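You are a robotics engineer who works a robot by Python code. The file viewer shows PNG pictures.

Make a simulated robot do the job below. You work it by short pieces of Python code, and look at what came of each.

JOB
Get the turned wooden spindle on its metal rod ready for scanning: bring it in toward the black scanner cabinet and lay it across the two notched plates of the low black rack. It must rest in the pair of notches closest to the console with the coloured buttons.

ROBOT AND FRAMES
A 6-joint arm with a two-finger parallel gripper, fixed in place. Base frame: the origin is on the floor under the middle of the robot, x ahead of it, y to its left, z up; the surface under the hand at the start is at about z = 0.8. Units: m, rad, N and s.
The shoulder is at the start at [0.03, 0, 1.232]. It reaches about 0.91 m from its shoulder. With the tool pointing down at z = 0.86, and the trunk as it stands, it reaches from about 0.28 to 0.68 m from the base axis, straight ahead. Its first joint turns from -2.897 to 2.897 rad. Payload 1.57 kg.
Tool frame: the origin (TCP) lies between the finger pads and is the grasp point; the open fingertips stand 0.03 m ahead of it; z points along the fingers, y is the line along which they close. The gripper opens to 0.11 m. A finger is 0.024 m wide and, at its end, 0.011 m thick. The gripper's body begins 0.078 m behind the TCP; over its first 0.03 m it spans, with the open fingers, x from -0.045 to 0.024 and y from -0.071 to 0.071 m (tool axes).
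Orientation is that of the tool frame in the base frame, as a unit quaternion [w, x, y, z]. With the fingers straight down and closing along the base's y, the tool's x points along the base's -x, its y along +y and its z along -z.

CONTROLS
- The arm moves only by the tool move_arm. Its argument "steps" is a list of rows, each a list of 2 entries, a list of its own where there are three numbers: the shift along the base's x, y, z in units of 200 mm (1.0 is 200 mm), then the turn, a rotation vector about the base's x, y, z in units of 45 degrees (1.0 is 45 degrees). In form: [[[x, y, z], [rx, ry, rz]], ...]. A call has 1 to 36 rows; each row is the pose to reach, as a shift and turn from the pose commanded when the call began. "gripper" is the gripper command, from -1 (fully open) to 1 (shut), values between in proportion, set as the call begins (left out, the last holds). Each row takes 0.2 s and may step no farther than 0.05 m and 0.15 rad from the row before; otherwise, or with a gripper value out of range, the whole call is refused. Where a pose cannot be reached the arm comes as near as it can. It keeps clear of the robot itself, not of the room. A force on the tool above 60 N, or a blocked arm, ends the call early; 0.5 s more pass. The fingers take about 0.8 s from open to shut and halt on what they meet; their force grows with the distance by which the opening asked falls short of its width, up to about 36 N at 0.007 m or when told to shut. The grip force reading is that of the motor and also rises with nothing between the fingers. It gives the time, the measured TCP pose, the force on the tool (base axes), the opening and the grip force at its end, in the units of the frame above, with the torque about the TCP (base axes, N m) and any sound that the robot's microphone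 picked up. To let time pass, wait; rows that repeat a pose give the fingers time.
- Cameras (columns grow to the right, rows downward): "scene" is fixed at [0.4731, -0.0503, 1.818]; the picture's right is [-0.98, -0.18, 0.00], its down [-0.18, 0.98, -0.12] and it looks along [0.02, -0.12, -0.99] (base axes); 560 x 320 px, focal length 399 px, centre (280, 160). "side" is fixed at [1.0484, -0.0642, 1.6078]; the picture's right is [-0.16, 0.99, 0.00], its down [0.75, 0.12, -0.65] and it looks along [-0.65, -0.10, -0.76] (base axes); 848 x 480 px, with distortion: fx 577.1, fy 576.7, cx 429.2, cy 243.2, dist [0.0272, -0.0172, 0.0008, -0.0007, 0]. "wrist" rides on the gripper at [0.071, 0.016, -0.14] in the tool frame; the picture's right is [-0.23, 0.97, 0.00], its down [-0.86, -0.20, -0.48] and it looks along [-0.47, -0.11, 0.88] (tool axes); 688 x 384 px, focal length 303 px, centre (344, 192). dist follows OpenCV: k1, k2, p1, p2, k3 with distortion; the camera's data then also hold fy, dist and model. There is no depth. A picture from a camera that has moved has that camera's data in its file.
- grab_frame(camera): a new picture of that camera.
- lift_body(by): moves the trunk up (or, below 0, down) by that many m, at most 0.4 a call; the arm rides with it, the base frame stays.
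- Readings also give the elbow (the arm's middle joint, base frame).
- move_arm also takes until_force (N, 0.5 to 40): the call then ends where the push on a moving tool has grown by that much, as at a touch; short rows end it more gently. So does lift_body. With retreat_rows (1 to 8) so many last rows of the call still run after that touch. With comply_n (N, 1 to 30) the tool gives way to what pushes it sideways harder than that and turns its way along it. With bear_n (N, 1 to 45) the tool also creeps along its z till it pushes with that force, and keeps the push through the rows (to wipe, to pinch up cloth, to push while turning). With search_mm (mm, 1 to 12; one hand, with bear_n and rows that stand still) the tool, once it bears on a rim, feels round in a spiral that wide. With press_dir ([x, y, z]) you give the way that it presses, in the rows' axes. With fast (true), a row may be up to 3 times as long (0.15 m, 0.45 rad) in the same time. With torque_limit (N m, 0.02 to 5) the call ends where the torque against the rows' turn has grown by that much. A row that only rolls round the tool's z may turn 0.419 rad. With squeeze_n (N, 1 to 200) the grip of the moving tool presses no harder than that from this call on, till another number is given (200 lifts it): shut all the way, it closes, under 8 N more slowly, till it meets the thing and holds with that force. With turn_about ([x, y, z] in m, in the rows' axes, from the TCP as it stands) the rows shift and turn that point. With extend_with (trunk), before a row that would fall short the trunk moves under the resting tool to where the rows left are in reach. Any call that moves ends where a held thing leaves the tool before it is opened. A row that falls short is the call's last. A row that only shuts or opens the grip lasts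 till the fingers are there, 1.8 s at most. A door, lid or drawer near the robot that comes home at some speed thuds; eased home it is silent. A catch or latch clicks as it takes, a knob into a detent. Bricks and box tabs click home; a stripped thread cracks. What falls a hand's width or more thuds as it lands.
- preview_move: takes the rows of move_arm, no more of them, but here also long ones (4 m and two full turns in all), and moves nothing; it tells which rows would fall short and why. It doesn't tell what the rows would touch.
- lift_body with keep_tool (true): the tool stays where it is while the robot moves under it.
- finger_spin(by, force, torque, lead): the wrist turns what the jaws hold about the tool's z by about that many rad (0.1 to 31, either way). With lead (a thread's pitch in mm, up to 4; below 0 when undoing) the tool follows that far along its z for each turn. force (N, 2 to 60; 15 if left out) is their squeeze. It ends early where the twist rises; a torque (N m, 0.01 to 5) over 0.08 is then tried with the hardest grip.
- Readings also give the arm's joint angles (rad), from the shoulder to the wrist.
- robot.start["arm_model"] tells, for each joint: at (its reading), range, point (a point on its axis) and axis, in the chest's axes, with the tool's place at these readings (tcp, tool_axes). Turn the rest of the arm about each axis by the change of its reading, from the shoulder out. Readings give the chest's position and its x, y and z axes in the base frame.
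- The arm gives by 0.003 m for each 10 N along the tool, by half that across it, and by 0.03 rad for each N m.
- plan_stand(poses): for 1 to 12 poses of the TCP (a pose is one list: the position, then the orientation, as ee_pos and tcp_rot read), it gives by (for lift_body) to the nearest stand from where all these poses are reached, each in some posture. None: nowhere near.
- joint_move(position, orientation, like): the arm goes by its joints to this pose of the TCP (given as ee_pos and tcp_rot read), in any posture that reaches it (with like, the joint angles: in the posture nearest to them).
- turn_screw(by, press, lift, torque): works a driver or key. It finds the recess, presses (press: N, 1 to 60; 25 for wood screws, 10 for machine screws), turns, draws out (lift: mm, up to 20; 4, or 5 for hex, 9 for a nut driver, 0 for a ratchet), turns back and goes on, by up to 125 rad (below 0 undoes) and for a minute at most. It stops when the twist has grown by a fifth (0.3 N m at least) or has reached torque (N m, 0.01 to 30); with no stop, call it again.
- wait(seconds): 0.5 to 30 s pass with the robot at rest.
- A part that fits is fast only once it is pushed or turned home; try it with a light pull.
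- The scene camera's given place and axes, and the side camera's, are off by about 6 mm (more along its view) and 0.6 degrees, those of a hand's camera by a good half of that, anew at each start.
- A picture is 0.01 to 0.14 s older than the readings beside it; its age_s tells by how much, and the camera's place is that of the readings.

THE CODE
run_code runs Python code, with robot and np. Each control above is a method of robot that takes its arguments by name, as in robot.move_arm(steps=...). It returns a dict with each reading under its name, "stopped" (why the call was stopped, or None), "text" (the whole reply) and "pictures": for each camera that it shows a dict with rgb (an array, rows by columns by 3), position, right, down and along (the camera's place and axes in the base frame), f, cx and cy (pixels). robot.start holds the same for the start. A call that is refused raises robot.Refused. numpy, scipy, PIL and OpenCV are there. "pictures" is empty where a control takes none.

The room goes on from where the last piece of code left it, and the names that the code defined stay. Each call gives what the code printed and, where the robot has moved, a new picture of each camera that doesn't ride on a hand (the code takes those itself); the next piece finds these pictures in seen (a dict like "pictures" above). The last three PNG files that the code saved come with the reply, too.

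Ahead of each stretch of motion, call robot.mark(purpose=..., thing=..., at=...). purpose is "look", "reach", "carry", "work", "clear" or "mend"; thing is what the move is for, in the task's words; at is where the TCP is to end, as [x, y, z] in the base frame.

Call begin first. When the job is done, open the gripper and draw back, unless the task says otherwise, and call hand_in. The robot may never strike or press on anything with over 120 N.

Request:
begin()

```text
The code runs in /workdir/runs/start0.
t: 0.0
ee_pos: [0.5379, -0.0671, 1.0745]
tcp_rot: [0.001, 0.0, 1.0, 0.0]
force: [0.3, 0.5, -0.8]
moment: [-0.02, 0.0, 0.03]
width: 0.11
finger_force: 0.0
joint angles: [0.133, 0.656, 0.0, 1.567, -0.288, 1.073, -0.422]
elbow: [0.2664, -0.0323, 1.4808]
trunk travel left (down, up): [-0.225, 0.365]
chest position: [0.0003, 0.0006, 1.2318]
chest axes: [[1.0, -0.0002, 0.0], [0.0002, 1.0, 0.0], [0.0, 0.0, 1.0]]
at 0 s; pictures: scene, side
```

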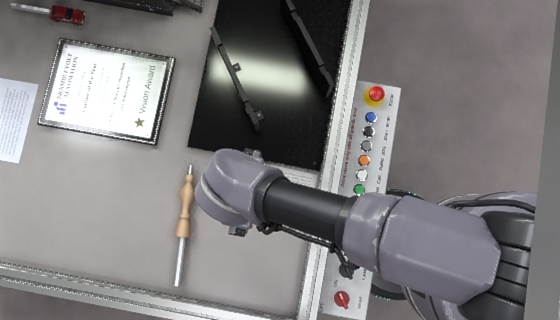

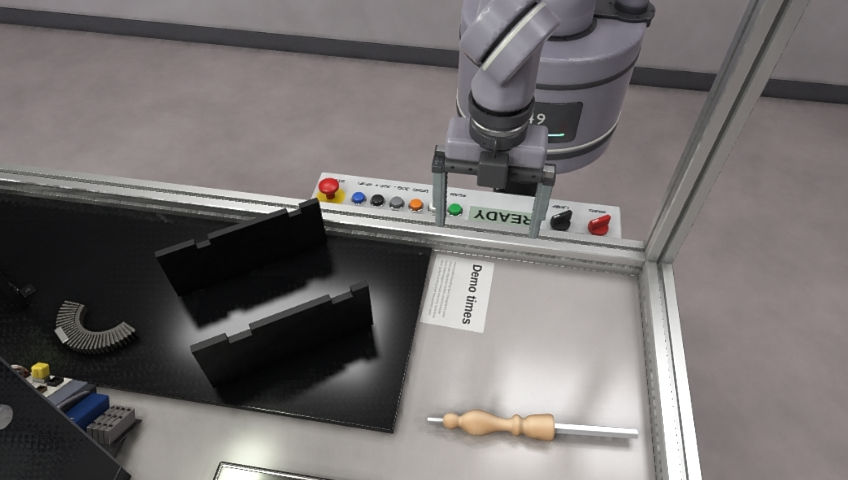

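```python
from PIL import Image
import cv2
print(robot.start.keys())
for k,v in robot.start['pictures'].items():
    print(k,{a:(b if a!='rgb' else b.shape) for a,b in v.items()})
print(robot.start['arm_model'])
P0=robot.start['pictures']
def crop(pic,x0,y0,x1,y1,s,name,gamma=1.0,grid=True):
    im=pic['rgb'][y0:y1,x0:x1].astype(np.float32)/255
    im=(im**gamma*255).astype(np.uint8)
    im=cv2.resize(im,None,fx=s,fy=s,interpolation=cv2.INTER_CUBIC)
    if grid:
        st=10 if (x1-x0)<=130 else 20
        for x in range((x0//st+1)*st,x1,st):
            X=int((x-x0+0.5)*s); cv2.line(im,(X,0),(X,8),(255,255,0),1); cv2.putText(im,str(x),(X-12,20),0,0.4,(255,255,0),1)
        for y in range((y0//st+1)*st,y1,st):
            Y=int((y-y0+0.5)*s); cv2.line(im,(0,Y),(8,Y),(255,255,0),1); cv2.putText(im,str(y),(10,Y+4),0,0.4,(255,255,0),1)
    Image.fromarray(im).save(name)
crop(P0['side'],140,180,400,400,4,'a.png',0.55)
crop(P0['scene'],180,0,360,170,6,'b.png',0.55)
w=robot.grab_frame(camera='wrist')
print(w.keys())
W0=w['pictures']['wrist']
print({a:(b if a!='rgb' else b.shape) for a,b in W0.items()})
crop(W0,0,0,688,384,2,'c.png')
```

```text
dict_keys(['stopped', 'text', 't', 'ee_pos', 'tcp_rot', 'force', 'moment', 'width', 'finger_force', 'joint angles', 'elbow', 'trunk travel left (down, up)', 'chest position', 'chest axes', 'pictures', 'arm_model'])
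scene {'position': array([ 0.4731, -0.0503,  1.818 ]), 'right': array([-0.9838, -0.1792,  0.    ]), 'down': array([-0.1779,  0.9767, -0.1197]), 'along': array([ 0.0214, -0.1178, -0.9928]), 'f': 398.7, 'cx': 280.0, 'cy': 160.0, 'age_s': 0.027, 'rgb': (320, 560, 3)}
wrist {'position': array([ 0.4686, -0.0504,  1.215 ]), 'right': array([0.2275, 0.9737, 0.0022]), 'down': array([ 0.8536, -0.2005,  0.4808]), 'along': array([ 0.4686, -0.1075, -0.8769]), 'f': 303.0, 'cx': 344.0, 'cy': 192.0, 'age_s': 0.044, 'rgb': (384, 688, 3)}
side {'position': array([ 1.0484, -0.0642,  1.6078]), 'right': array([-0.1574,  0.9875,  0.    ]), 'down': array([ 0.7476,  0.1191, -0.6534]), 'along': array([-0.6453, -0.1028, -0.757 ]), 'f': 577.1, 'cx': 429.2, 'cy': 243.2, 'fy': 576.7, 'dist': array([ 0.0272, -0.0172,  0.0008, -0.0007,  0.    ]), 'model': 'radial', 'age_s': 0.013, 'rgb': (480, 848, 3)}
{'at': [0.13247, 0.65694, 0.0, 1.56696, -0.2878, 1.0725, -0.42272], 'range': [[-2.86234, 2.86234], [-1.46608, 2.05949], [0.0, 0.0], [0.03491, 2.56563], [-2.86234, 2.86234], [-2.86234, 2.86234], [-3.00197, 3.00197]], 'point': [[0.03, 0.0, -0.1619], [0.03, 0.0, 0.0], [0.0923, -0.0083, 0.0815], [0.2664, -0.0315, 0.2495], [0.3682, -0.045, 0.2168], [0.5378, -0.0676, 0.0859], [0.5379, -0.0676, 0.0159]], 'axis': [[0.0, 0.0, -1.0], [0.132, 0.9912, 0.0], [0.0, 0.0, 0.0], [0.132, 0.9912, 0.0], [0.7872, -0.1048, -0.6077], [0.3553, 0.7903, -0.4991], [0.0011, 0.0008, -1.0]], 'slides': [False, False, False, False, False, False, False], 'tcp': [0.5381, -0.0674, -0.1571], 'tool_axes': [[-1.0, -0.0006, -0.0011], [-0.0006, 1.0, 0.0008], [0.0011, 0.0008, -1.0]]}
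dict_keys(['stopped', 'text', 'taken', 'pictures'])
{'position': array([ 0.4686, -0.0504,  1.215 ]), 'right': array([0.2275, 0.9737, 0.0022]), 'down': array([ 0.8536, -0.2005,  0.4808]), 'along': array([ 0.4686, -0.1075, -0.8769]), 'f': 303.0, 'cx': 344.0, 'cy': 192.0, 'age_s': 0.044, 'rgb': (384, 688, 3)}
at 0 s; pictures: a.png, b.png, c.png
```

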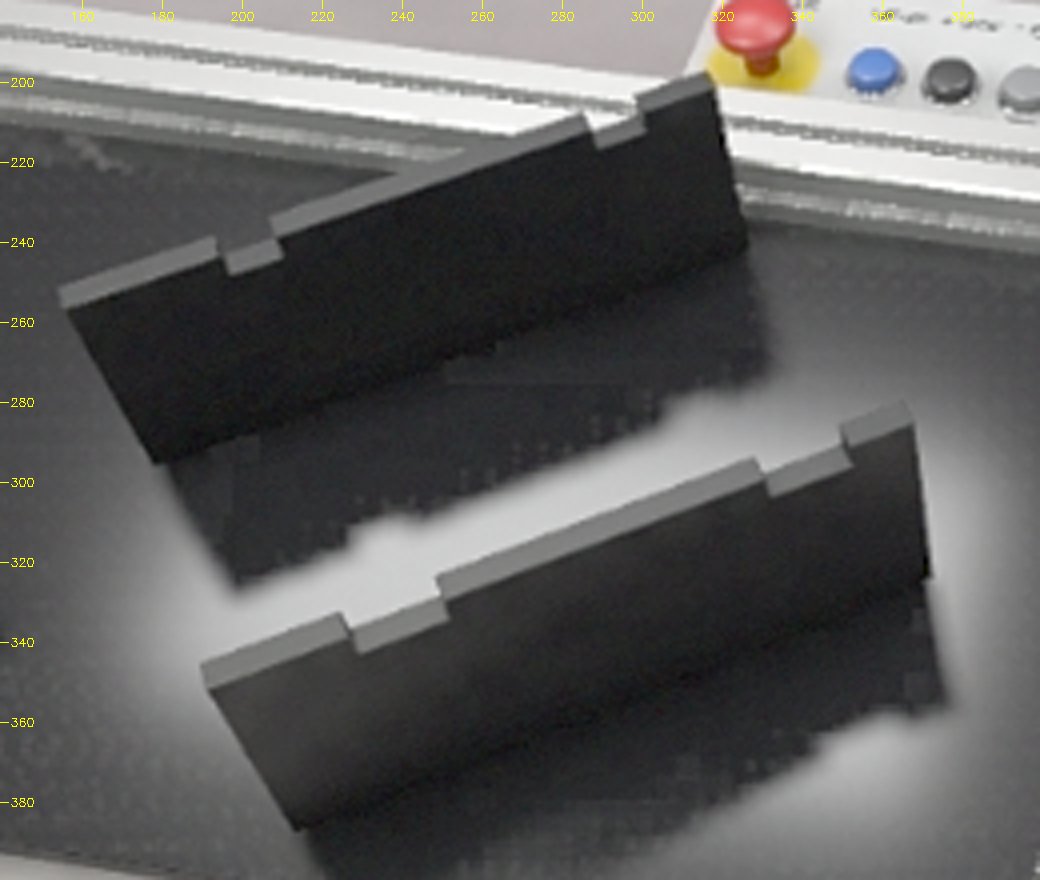

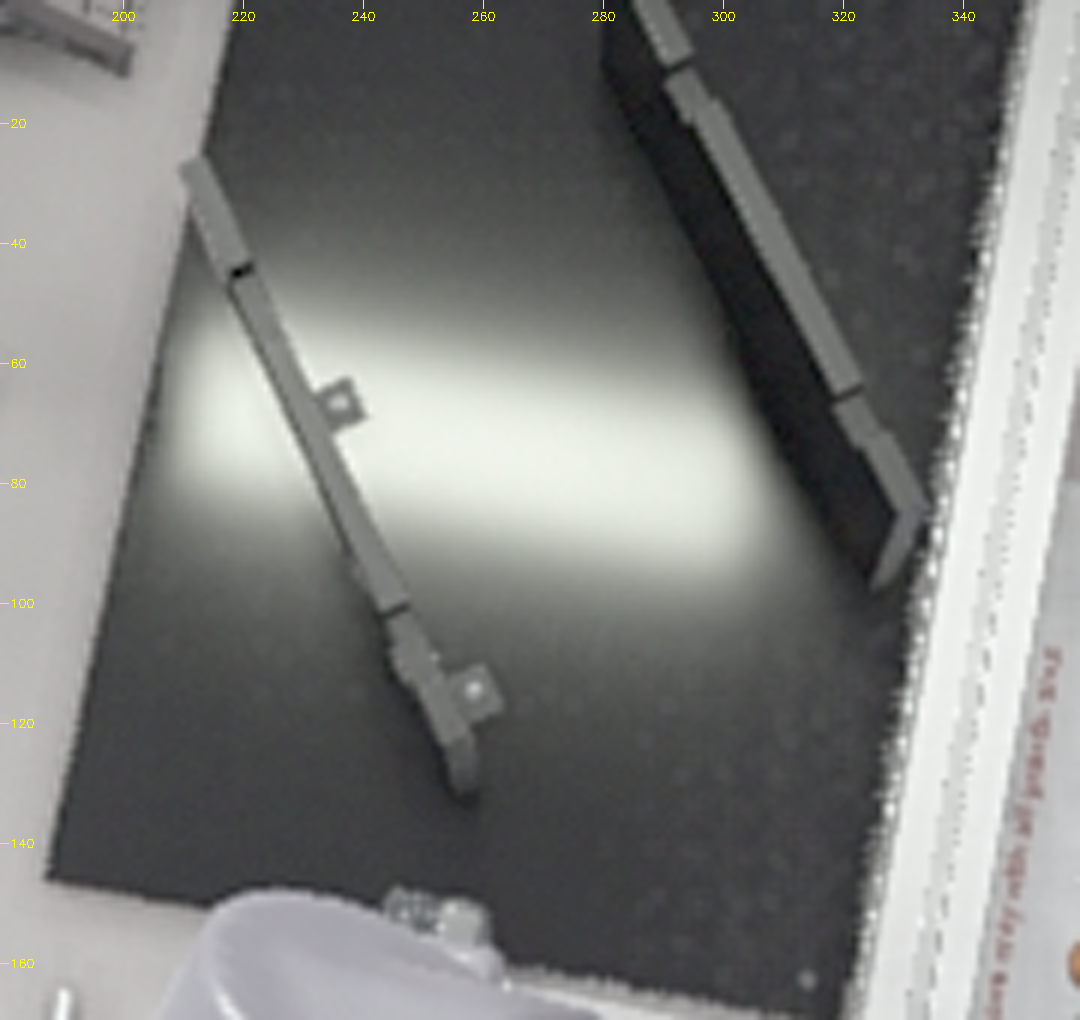

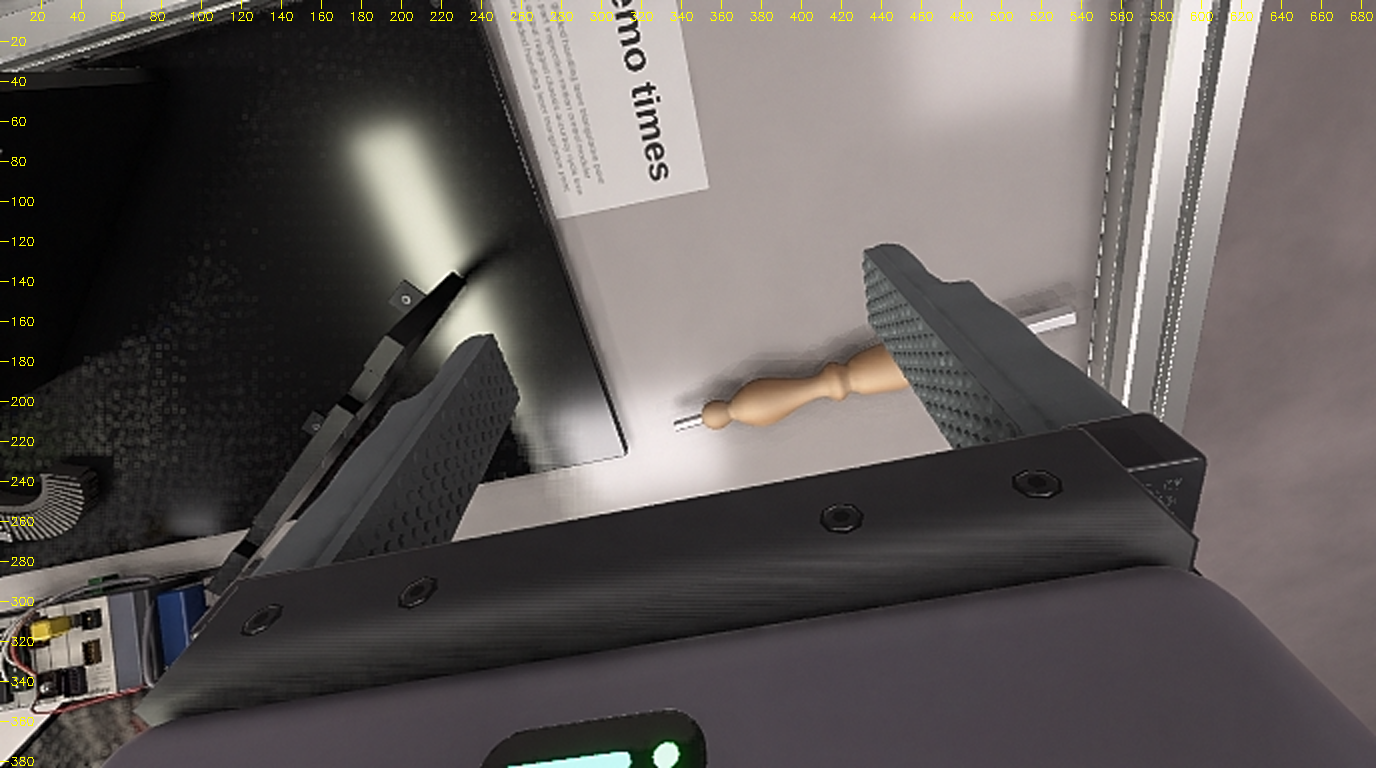

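```python
crop(P0['side'],415,395,655,460,6,'a.png',1)
crop(P0['scene'],150,150,220,300,7,'b.png',1)
crop(W0,325,130,555,230,6,'c.png')
```

```text
at 0 s; pictures: a.png, b.png, c.png
```

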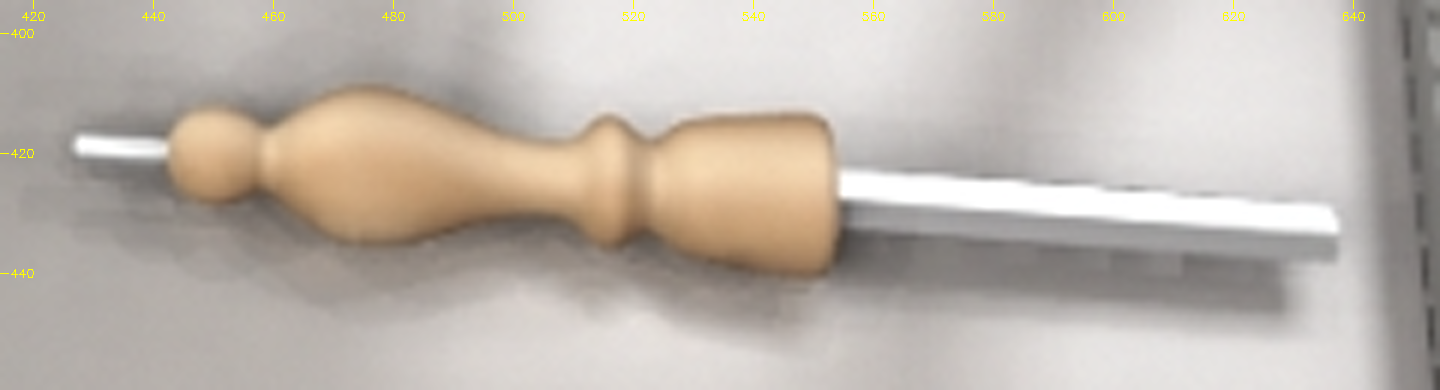

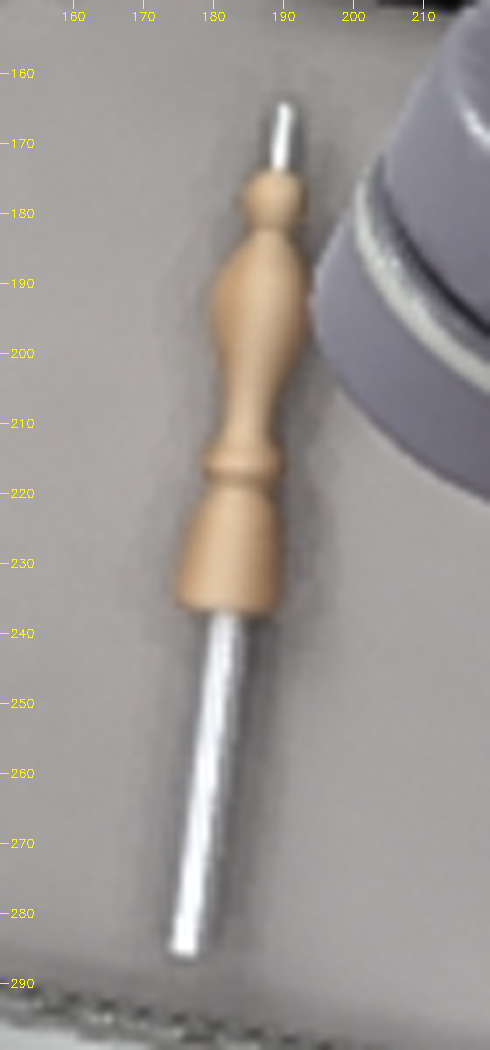

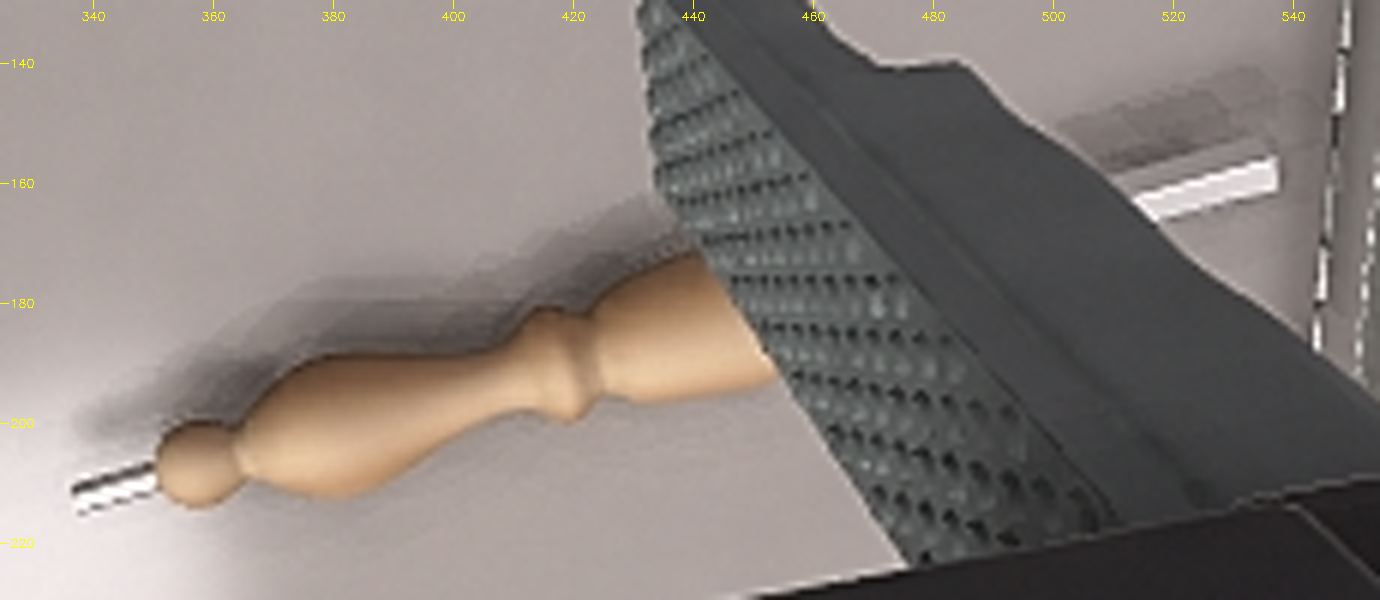

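```python
crop(P0['side'],0,0,848,480,2,'d.png',0.7)
crop(P0['scene'],0,0,560,320,3,'e.png',0.7)
```

```text
at 0 s; pictures: d.png, e.png
```

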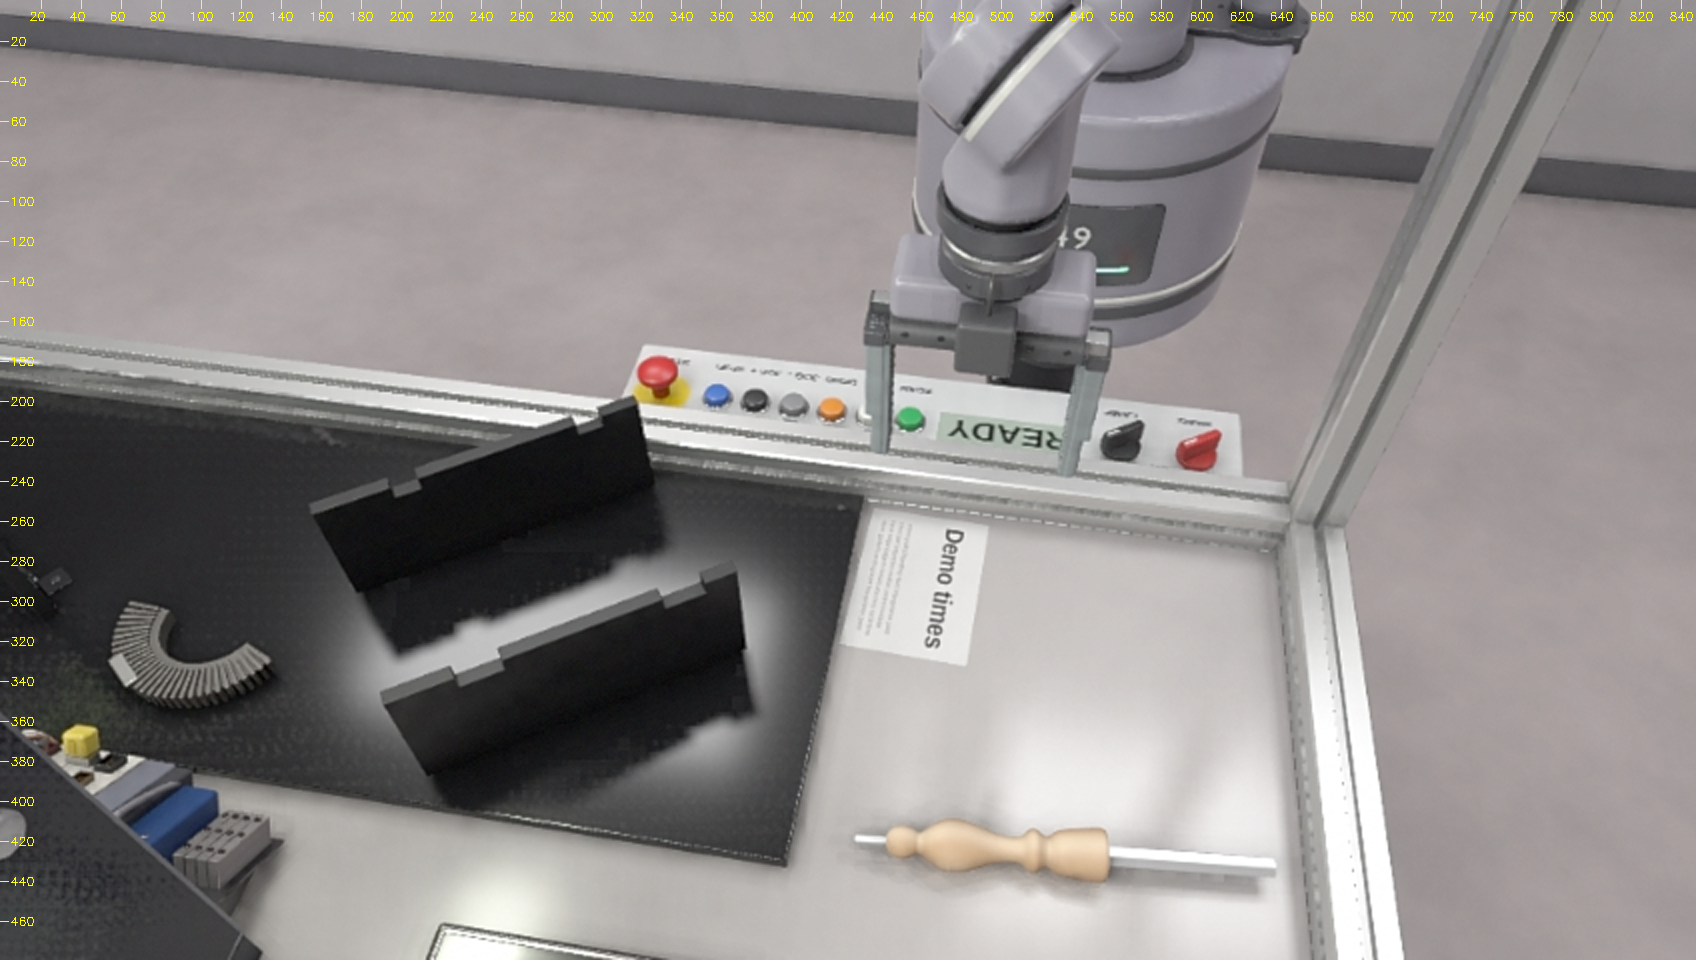

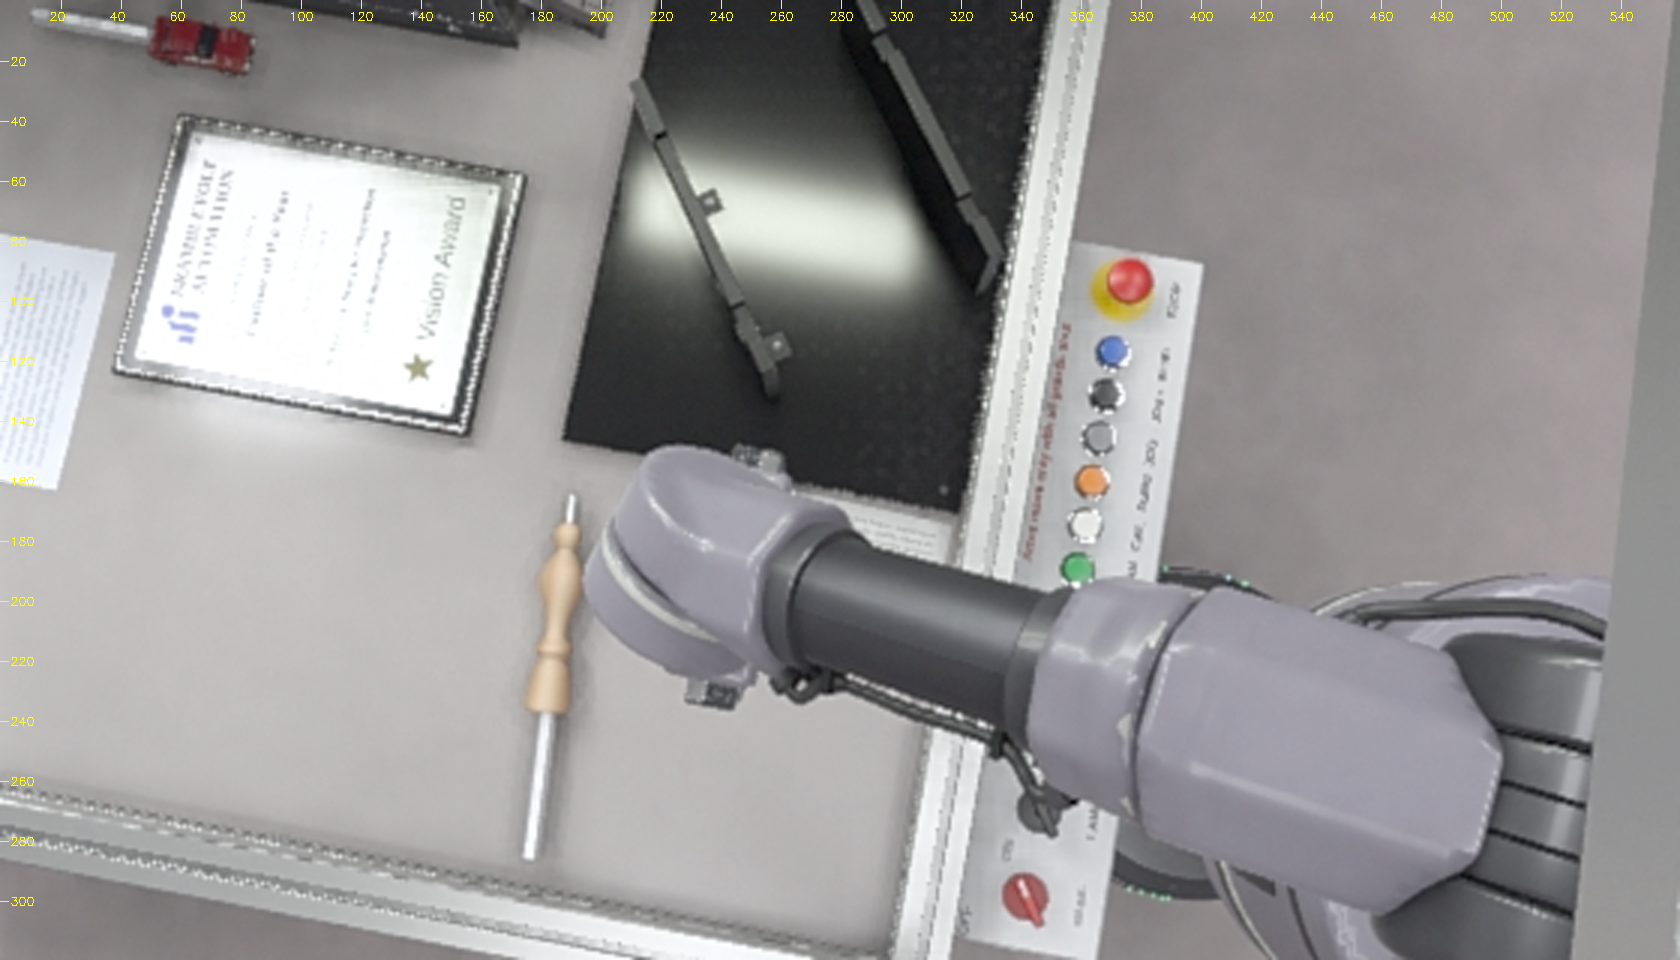

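```python
from scipy.spatial.transform import Rotation as Rot
from scipy.optimize import least_squares
np.set_printoptions(precision=4,suppress=True)
def camR(c): return np.array([c['right'],c['down'],c['along']])
def ray(c,u,v):
    fy=c.get('fy',c['f'])
    if 'dist' in c:
        K=np.array([[c['f'],0,c['cx']],[0,fy,c['cy']],[0,0,1]])
        x,y=cv2.undistortPoints(np.array([[[u,v]]],float),K,np.array(c['dist']))[0,0]
    else: x,y=(u-c['cx'])/c['f'],(v-c['cy'])/fy
    d=camR(c).T@np.array([x,y,1]); return np.array(c['position']),d/np.linalg.norm(d)
def proj(c,p):
    q=camR(c)@(np.array(p)-c['position']); x,y=q[0]/q[2],q[1]/q[2]
    if 'dist' in c:
        k1,k2,p1,p2,k3=c['dist']; r2=x*x+y*y; k=1+k1*r2+k2*r2**2+k3*r2**3
        x,y=x*k+2*p1*x*y+p2*(r2+2*x*x), y*k+p1*(r2+2*y*y)+2*p2*x*y
    return np.array([c['f']*x+c['cx'],c.get('fy',c['f'])*y+c['cy']])
def tri(*obs):
    A=np.zeros((3,3));b=np.zeros(3)
    for c,u,v in obs:
        o,d=ray(c,u,v);M=np.eye(3)-np.outer(d,d);A+=M;b+=M@o
    p=np.linalg.solve(A,b)
    return p,[np.round(proj(c,p)-[u,v],1) for c,u,v in obs]
def onz(c,u,v,z):
    o,d=ray(c,u,v);return o+d*(z-o[2])/d[2]
SC,SI=P0['scene'],P0['side']
print('thin tip',tri((SC,190.3,164.3),(SI,427,420),(W0,336.8,211.5)))
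print('wood start',tri((SC,189.3,174),(SI,442.5,420.3),(W0,350.5,208)))
print('ring',tri((SC,184.3,215.5),(SI,516,424.7),(W0,417.5,190.3)))
print('wood end',tri((SC,182,237),(SI,554,427.5)))
print('thick tip',tri((SC,175.8,286),(SI,637.3,433.5),(W0,536.5,157)))
print('mat corner',tri((SC,187,146),(SI,393,432.5),(W0,312.7,226.5)))
print('green',tri((SC,359,188.7),(SI,454.5,208)))
print('red',tri((SC,376,92.7),(SI,328,186)))
# far plate top corners
print('far right end',tri((SC,255.5,122),(SI,366.5,282.5),(W0,229,136.5)))
print('far left end',tri((SC,211.5,26),(SI,190.5,348.3)))
print('far notchA left top',tri((SC,245,100),(SI,329,296.5)))
print('far notchB left top',tri((SC,219.2,43.5),(SI,225,335.3)))
print('near right end',tri((SC,331.5,84),(SI,317,199)))
print('near notchA left top',tri((SC,320.5,64),(SI,286,209.5)))
print('near notchB left top',tri((SC,292.3,9.3),(SI,193.5,241)))
crop(SI,270,185,335,250,14,'a.png',0.55)
crop(SI,315,265,380,330,14,'b.png',0.55)
crop(W0,100,120,260,300,6,'c.png',0.5)
```

```text
thin tip (array([ 0.7099, -0.1184,  0.8259]), [array([ 1.5, -0.3]), array([2. , 1.4]), array([-0.8,  1.8])])
wood start (array([ 0.7073, -0.0957,  0.8275]), [array([ 1.5, -1. ]), array([2.7, 1.4]), array([-0.3,  1.6])])
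ring (array([0.6981, 0.0062, 0.83  ]), [array([ 1.4, -1.1]), array([2.6, 1.1]), array([0. , 1.3])])
wood end (array([0.6945, 0.0577, 0.834 ]), [array([ 0.4, -1.3]), array([2.4, 0.3])])
thick tip (array([0.6836, 0.1726, 0.8291]), [array([ 1.6, -2. ]), array([3. , 1.2]), array([1.1, 0.9])])
mat corner (array([ 0.7315, -0.1633,  0.8185]), [array([ 0.8, -0.5]), array([1.9, 1. ]), array([-0.7,  0.9])])
green (array([ 0.2887, -0.1347,  0.8269]), [array([ 0.2, -0.9]), array([1.2, 0.2])])
red (array([ 0.2879, -0.3781,  0.8464]), [array([ 0.1, -0.9]), array([1.2, 0.3])])
far right end (array([ 0.5516, -0.2262,  0.8979]), [array([5. , 5.8]), array([8.7, 9. ]), array([-23. ,  13.7])])
far left end (array([ 0.7057, -0.4375,  0.9339]), [array([ 0. , -0.7]), array([1.3, 0.3])])
far notchA left top (array([ 0.5955, -0.2788,  0.9333]), [array([ 0.1, -1.1]), array([1.7, 0.3])])
far notchB left top (array([ 0.6798, -0.3996,  0.9339]), [array([ 0., -1.]), array([1.8, 0.4])])
near right end (array([ 0.4078, -0.3512,  0.9334]), [array([ 0.1, -1.1]), array([1.5, 0.4])])
near notchA left top (array([ 0.4407, -0.393 ,  0.9351]), [array([ 0.1, -1.1]), array([1.6, 0.4])])
near notchB left top (array([ 0.5278, -0.5116,  0.935 ]), [array([ 0., -1.]), array([1.5, 0.4])])
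at 0 s; pictures: a.png, b.png, c.png
```

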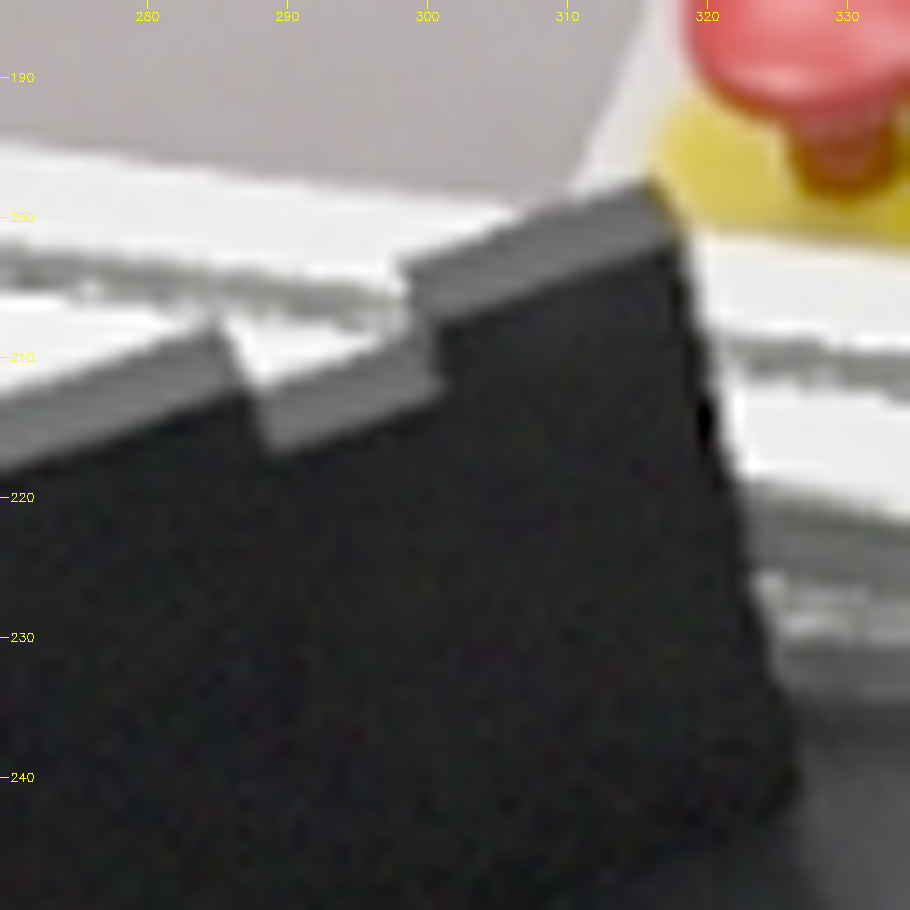

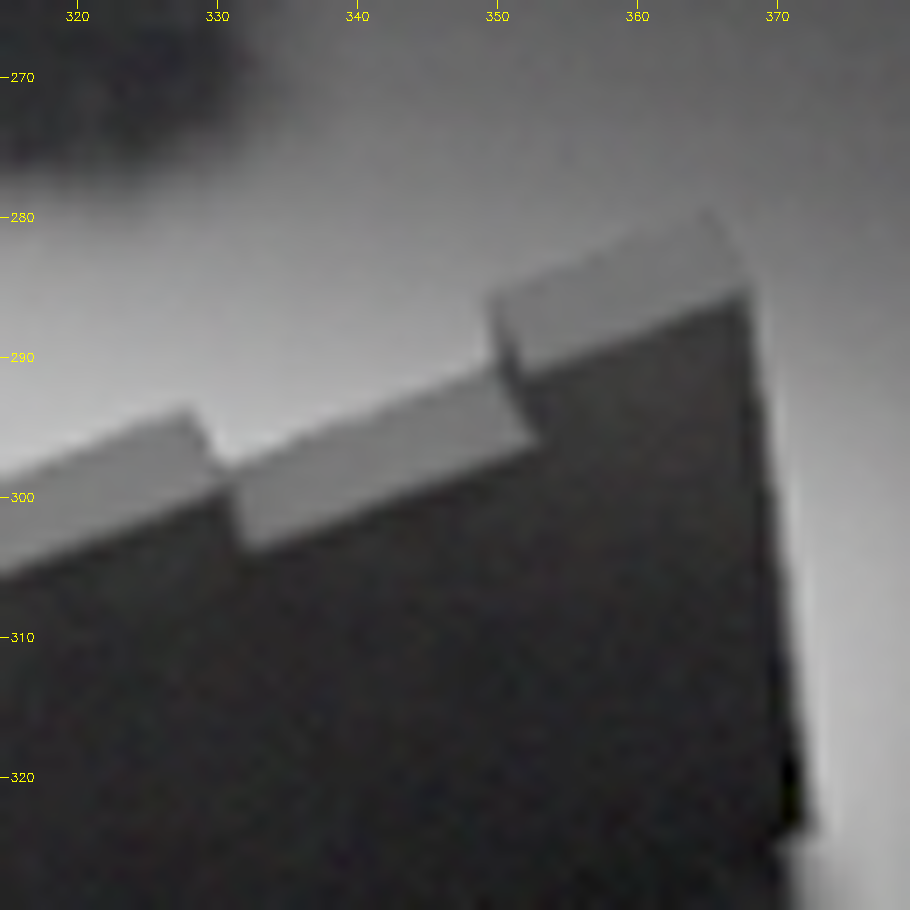

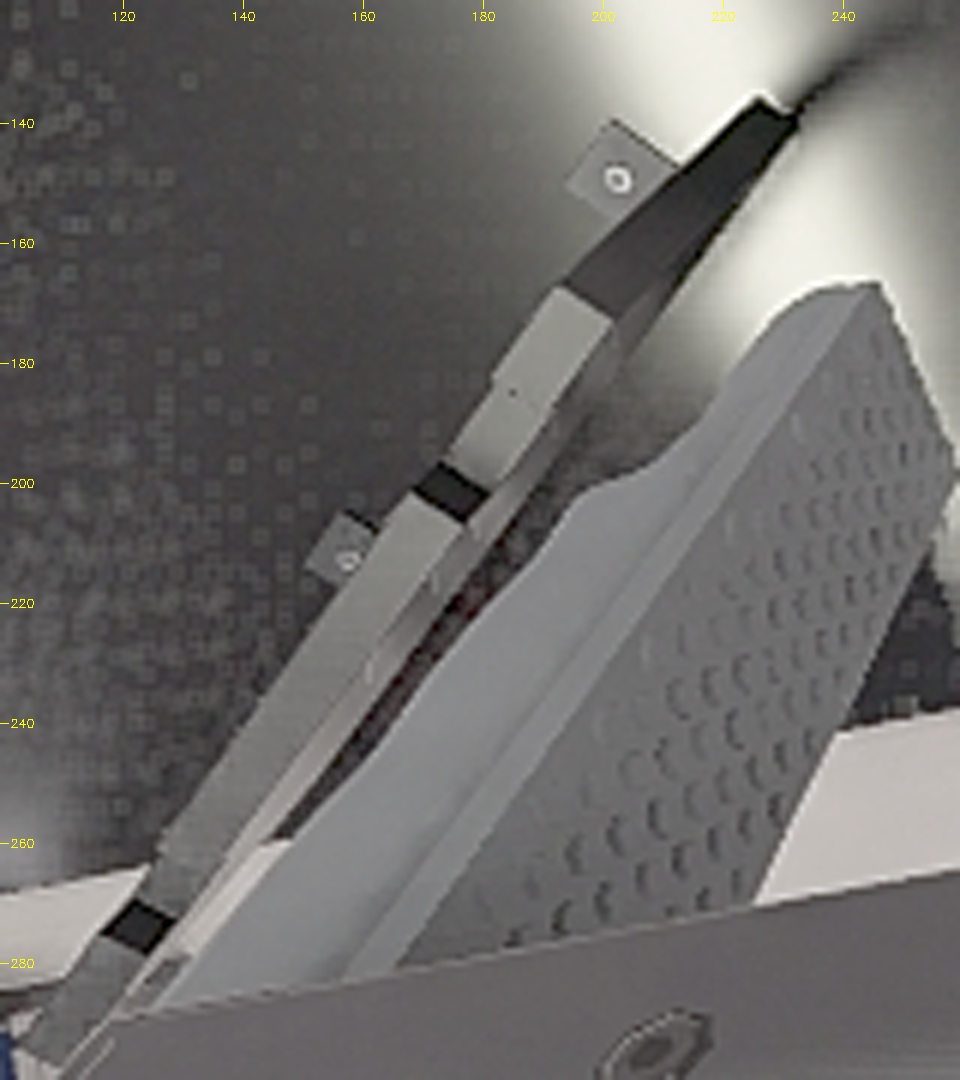

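```python
R0=Rot.from_quat([0,1,0,0])
def Ryaw(deg): return Rot.from_euler('z',deg,degrees=True)*R0
def wq(R): q=R.as_quat(); return [float(q[3]),float(q[0]),float(q[1]),float(q[2])]
def qR(q): return Rot.from_quat([q[1],q[2],q[3],q[0]])
r=robot.plan_stand(poses=[[0.696,0.042,0.84]+wq(Ryaw(95)),[0.696,0.042,1.02]+wq(Ryaw(95)),[0.553,-0.293,1.02]+wq(Ryaw(38)),[0.553,-0.293,0.94]+wq(Ryaw(38))])
print(r['text'])
crop(SI,420,135,565,250,8,'a.png',1)
crop(SC,205,50,285,165,10,'b.png',0.6)
crop(W0,0,0,380,130,4,'c.png',0.45)
```

```text
by: None
at 0 s; pictures: scene, side, a.png, b.png, c.png
```

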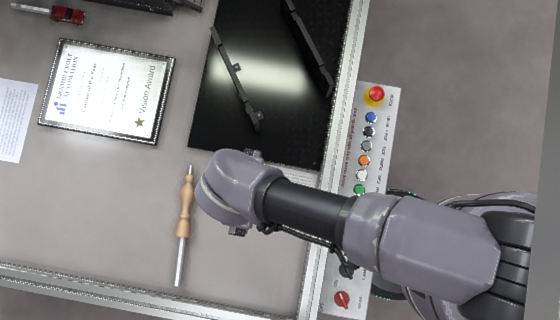

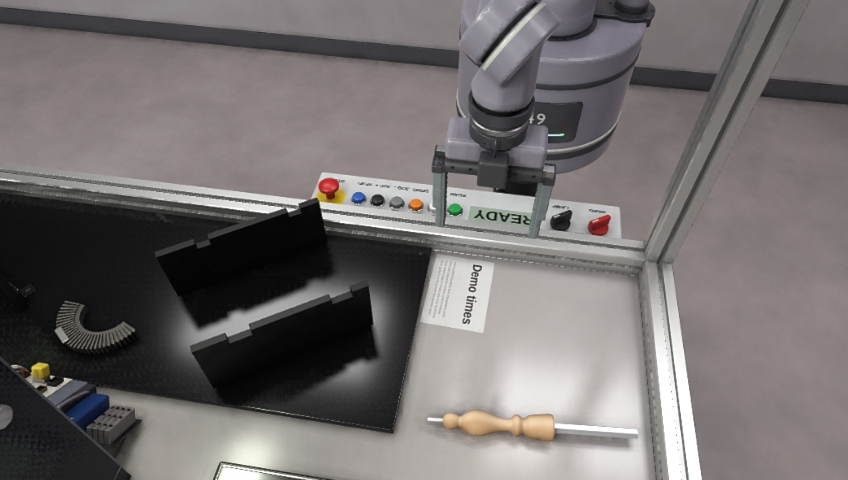

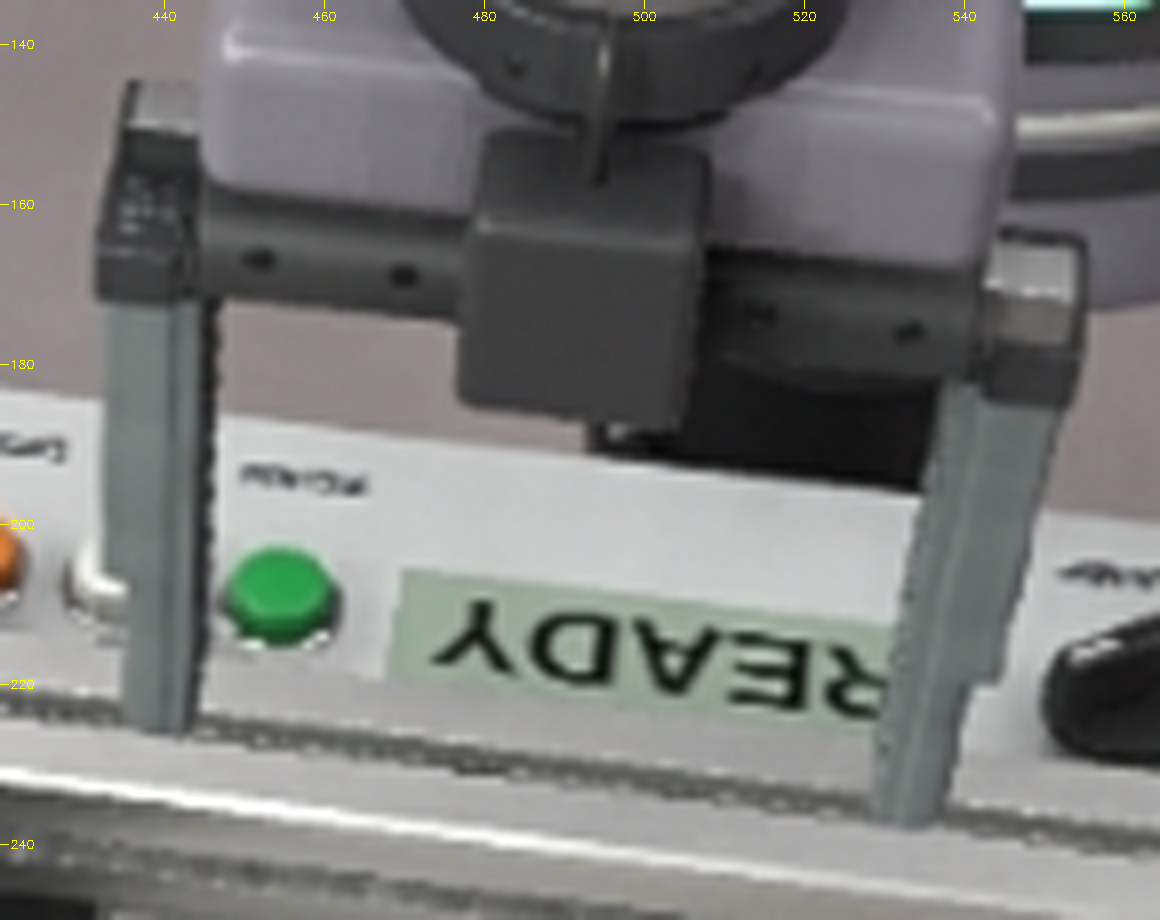

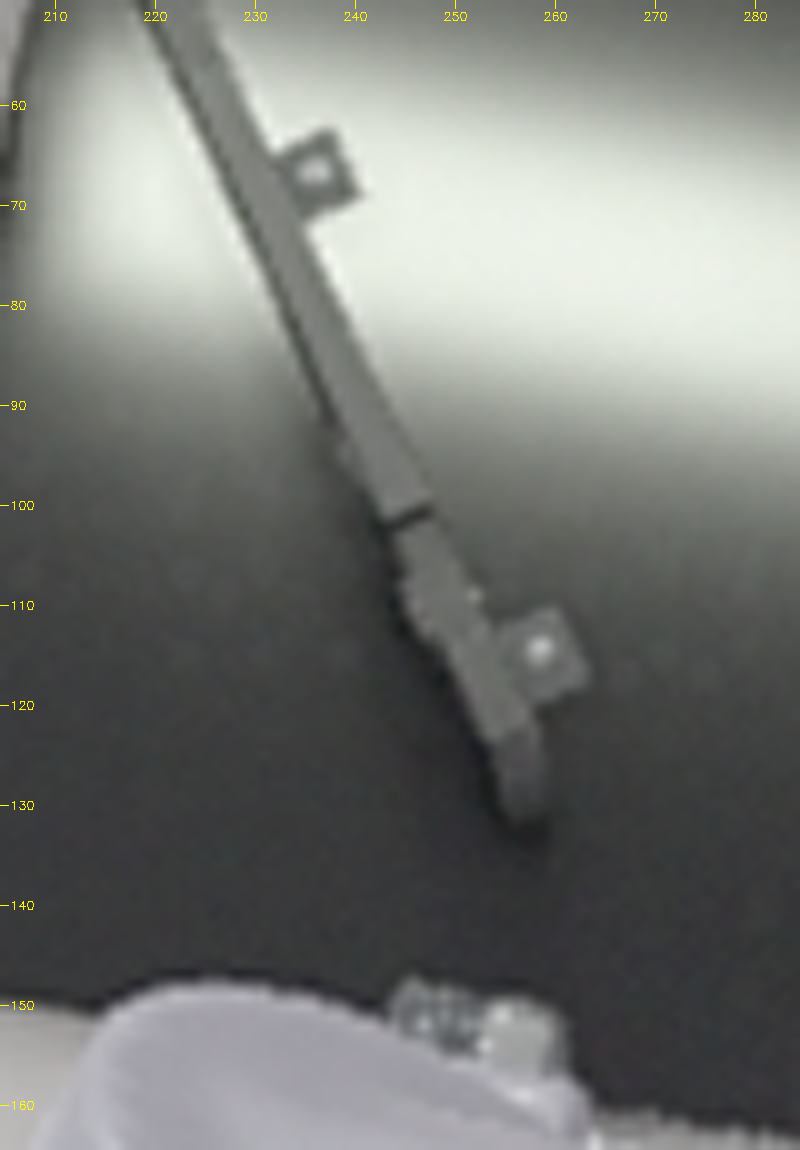

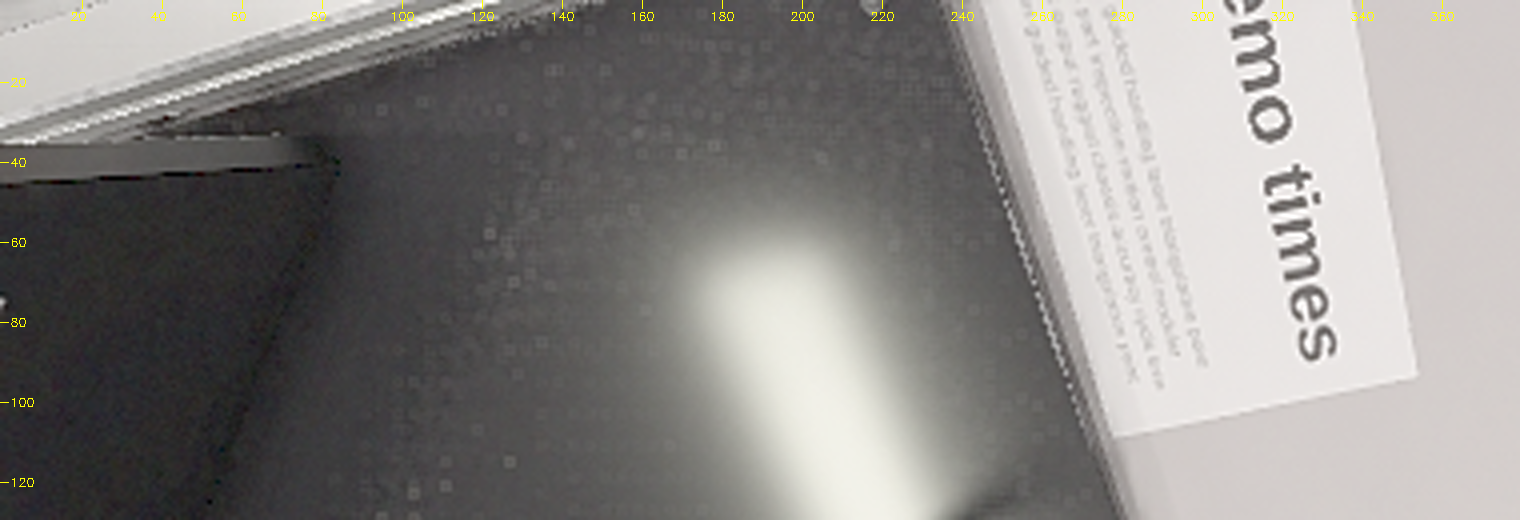

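```python
for p,y in [([0.696,0.042,0.84],95),([0.696,0.042,0.9],95),([0.696,0.042,1.02],95),([0.696,0.042,0.84],-85),([0.553,-0.293,1.02],38),([0.553,-0.293,0.94],38),([0.553,-0.293,0.94],-142)]:
    print(p,y,robot.plan_stand(poses=[p+wq(Ryaw(y))])['text'])
AM=robot.start['arm_model']
q0=np.array(AM['at']);PT=np.array(AM['point']);AX=np.array(AM['axis']);RG=np.array(AM['range'])
def fk(q,chest=np.array([0.0003,0.0006,1.2318]),allp=False):
    R=np.eye(3);t=np.zeros(3);pts=[]
    for i in range(7):
        pts.append(R@PT[i]+t+chest)
        if np.linalg.norm(AX[i])<0.5: continue
        Ri=Rot.from_rotvec(AX[i]/np.linalg.norm(AX[i])*(q[i]-q0[i])).as_matrix()
        t=t+R@(PT[i]-Ri@PT[i]);R=R@Ri
    p=R@np.array(AM['tcp'])+t+chest; Rt=R@np.array(AM['tool_axes']).T
    return (p,Rt,np.array(pts)) if allp else (p,Rt)
idx=[0,1,3,4,5,6]
def ik(p,R,qs,cz=1.2318):
    ch=np.array([0.0003,0.0006,cz])
    def f(x):
        q=np.zeros(7);q[idx]=x;pp,Rt=fk(q,ch)
        return np.r_[pp-p,0.3*(Rot.from_matrix(Rt)*R.inv()).as_rotvec()]
    s=least_squares(f,np.clip(qs[idx],RG[idx,0]+1e-4,RG[idx,1]-1e-4),bounds=(RG[idx,0],RG[idx,1]))
    q=np.zeros(7);q[idx]=s.x
    return q,np.linalg.norm(s.fun)
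for cz in [1.2318,1.18,1.13,1.08]:
  for p,y in [([0.696,0.042,0.84],95),([0.696,0.042,0.9],95),([0.696,0.042,1.02],95),([0.553,-0.293,1.02],38),([0.553,-0.293,0.94],38)]:
    print(cz,p,y,*ik(np.array(p),Ryaw(y),q0,cz))
```

```text
[0.696, 0.042, 0.84] 95 by: None
[0.696, 0.042, 0.9] 95 by: None
[0.696, 0.042, 1.02] 95 by: None
[0.696, 0.042, 0.84] -85 by: None
[0.553, -0.293, 1.02] 38 by: 0.0
[0.553, -0.293, 0.94] 38 by: 0.0
[0.553, -0.293, 0.94] -142 by: 0.0
1.2318 [0.696, 0.042, 0.84] 95 [-0.0621  1.687   0.      0.2205 -0.4076  1.4241 -2.0035] 0.015183133635432267
1.2318 [0.696, 0.042, 0.9] 95 [-0.0621  1.5979  0.      0.2205 -0.4591  1.5589 -2.055 ] 0.00687836701645965
1.2318 [0.696, 0.042, 1.02] 95 [-0.0621  1.4179  0.      0.2207 -0.5663  1.8082 -2.1622] 0.002851410334163604
1.2318 [0.553, -0.293, 1.02] 38 [ 0.5119  0.9895  0.      1.1046 -0.3401  1.2314 -1.5151] 8.177975029979493e-11
1.2318 [0.553, -0.293, 0.94] 38 [ 0.5119  1.1266  0.      1.0963 -0.2897  1.0748 -1.4647] 1.2178236835910457e-09
1.18 [0.696, 0.042, 0.84] 95 [-0.0621  1.6101  0.      0.2205 -0.4519  1.5408 -2.0479] 0.0077662560295123206
1.18 [0.696, 0.042, 0.9] 95 [-0.0621  1.5204  0.      0.2205 -0.5048  1.6702 -2.1007] 0.003079788834497411
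1.18 [0.696, 0.042, 1.02] 95 [-0.0621  1.3405  0.      0.2205 -0.6134  1.906  -2.2093] 0.006300246668659649
1.18 [0.553, -0.293, 1.02] 38 [ 0.5119  0.9207  0.      1.0693 -0.3843  1.3599 -1.5594] 3.6255045117274885e-10
1.18 [0.553, -0.293, 0.94] 38 [ 0.5119  1.0338  0.      1.1103 -0.3201  1.1704 -1.4951] 8.66922172969434e-11
1.13 [0.696, 0.042, 0.84] 95 [-0.0621  1.5354  0.      0.2205 -0.4959  1.6491 -2.0918] 0.0035694837620237766
1.13 [0.696, 0.042, 0.9] 95 [-0.0621  1.4453  0.      0.2205 -0.5498  1.7724 -2.1457] 0.0023814513887429646
1.13 [0.696, 0.042, 1.02] 95 [-0.0621  1.2663  0.      0.2206 -0.6586  1.9938 -2.2545] 0.012575286041533223
1.13 [0.553, -0.293, 1.02] 38 [ 0.5119  0.8721  0.      1.0019 -0.4384  1.506  -1.6134] 2.844517025258633e-09
1.13 [0.553, -0.293, 0.94] 38 [ 0.5119  0.9585  0.      1.0938 -0.3575  1.2828 -1.5325] 1.5044217603360547e-10
1.08 [0.696, 0.042, 0.84] 95 [-0.0621  1.4603  0.      0.2205 -0.5408  1.7524 -2.1367] 0.0022877250858201687
1.08 [0.696, 0.042, 0.9] 95 [-0.0621  1.3703  0.      0.2205 -0.5952  1.869  -2.1911] 0.004598956512987866
1.08 [0.696, 0.042, 1.02] 95 [-0.0621  1.1932  0.      0.2206 -0.7028  2.0747 -2.2987] 0.021702675844702705
1.08 [0.553, -0.293, 1.02] 38 [ 0.5119  0.8457  0.      0.8939 -0.5092  1.6804 -1.6842] 1.587609930573162e-13
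1.08 [0.553, -0.293, 0.94] 38 [ 0.5119  0.899   0.      1.0466 -0.4044  1.4155 -1.5794] 7.184920341118587e-10
at 0 s; pictures: scene, side
```

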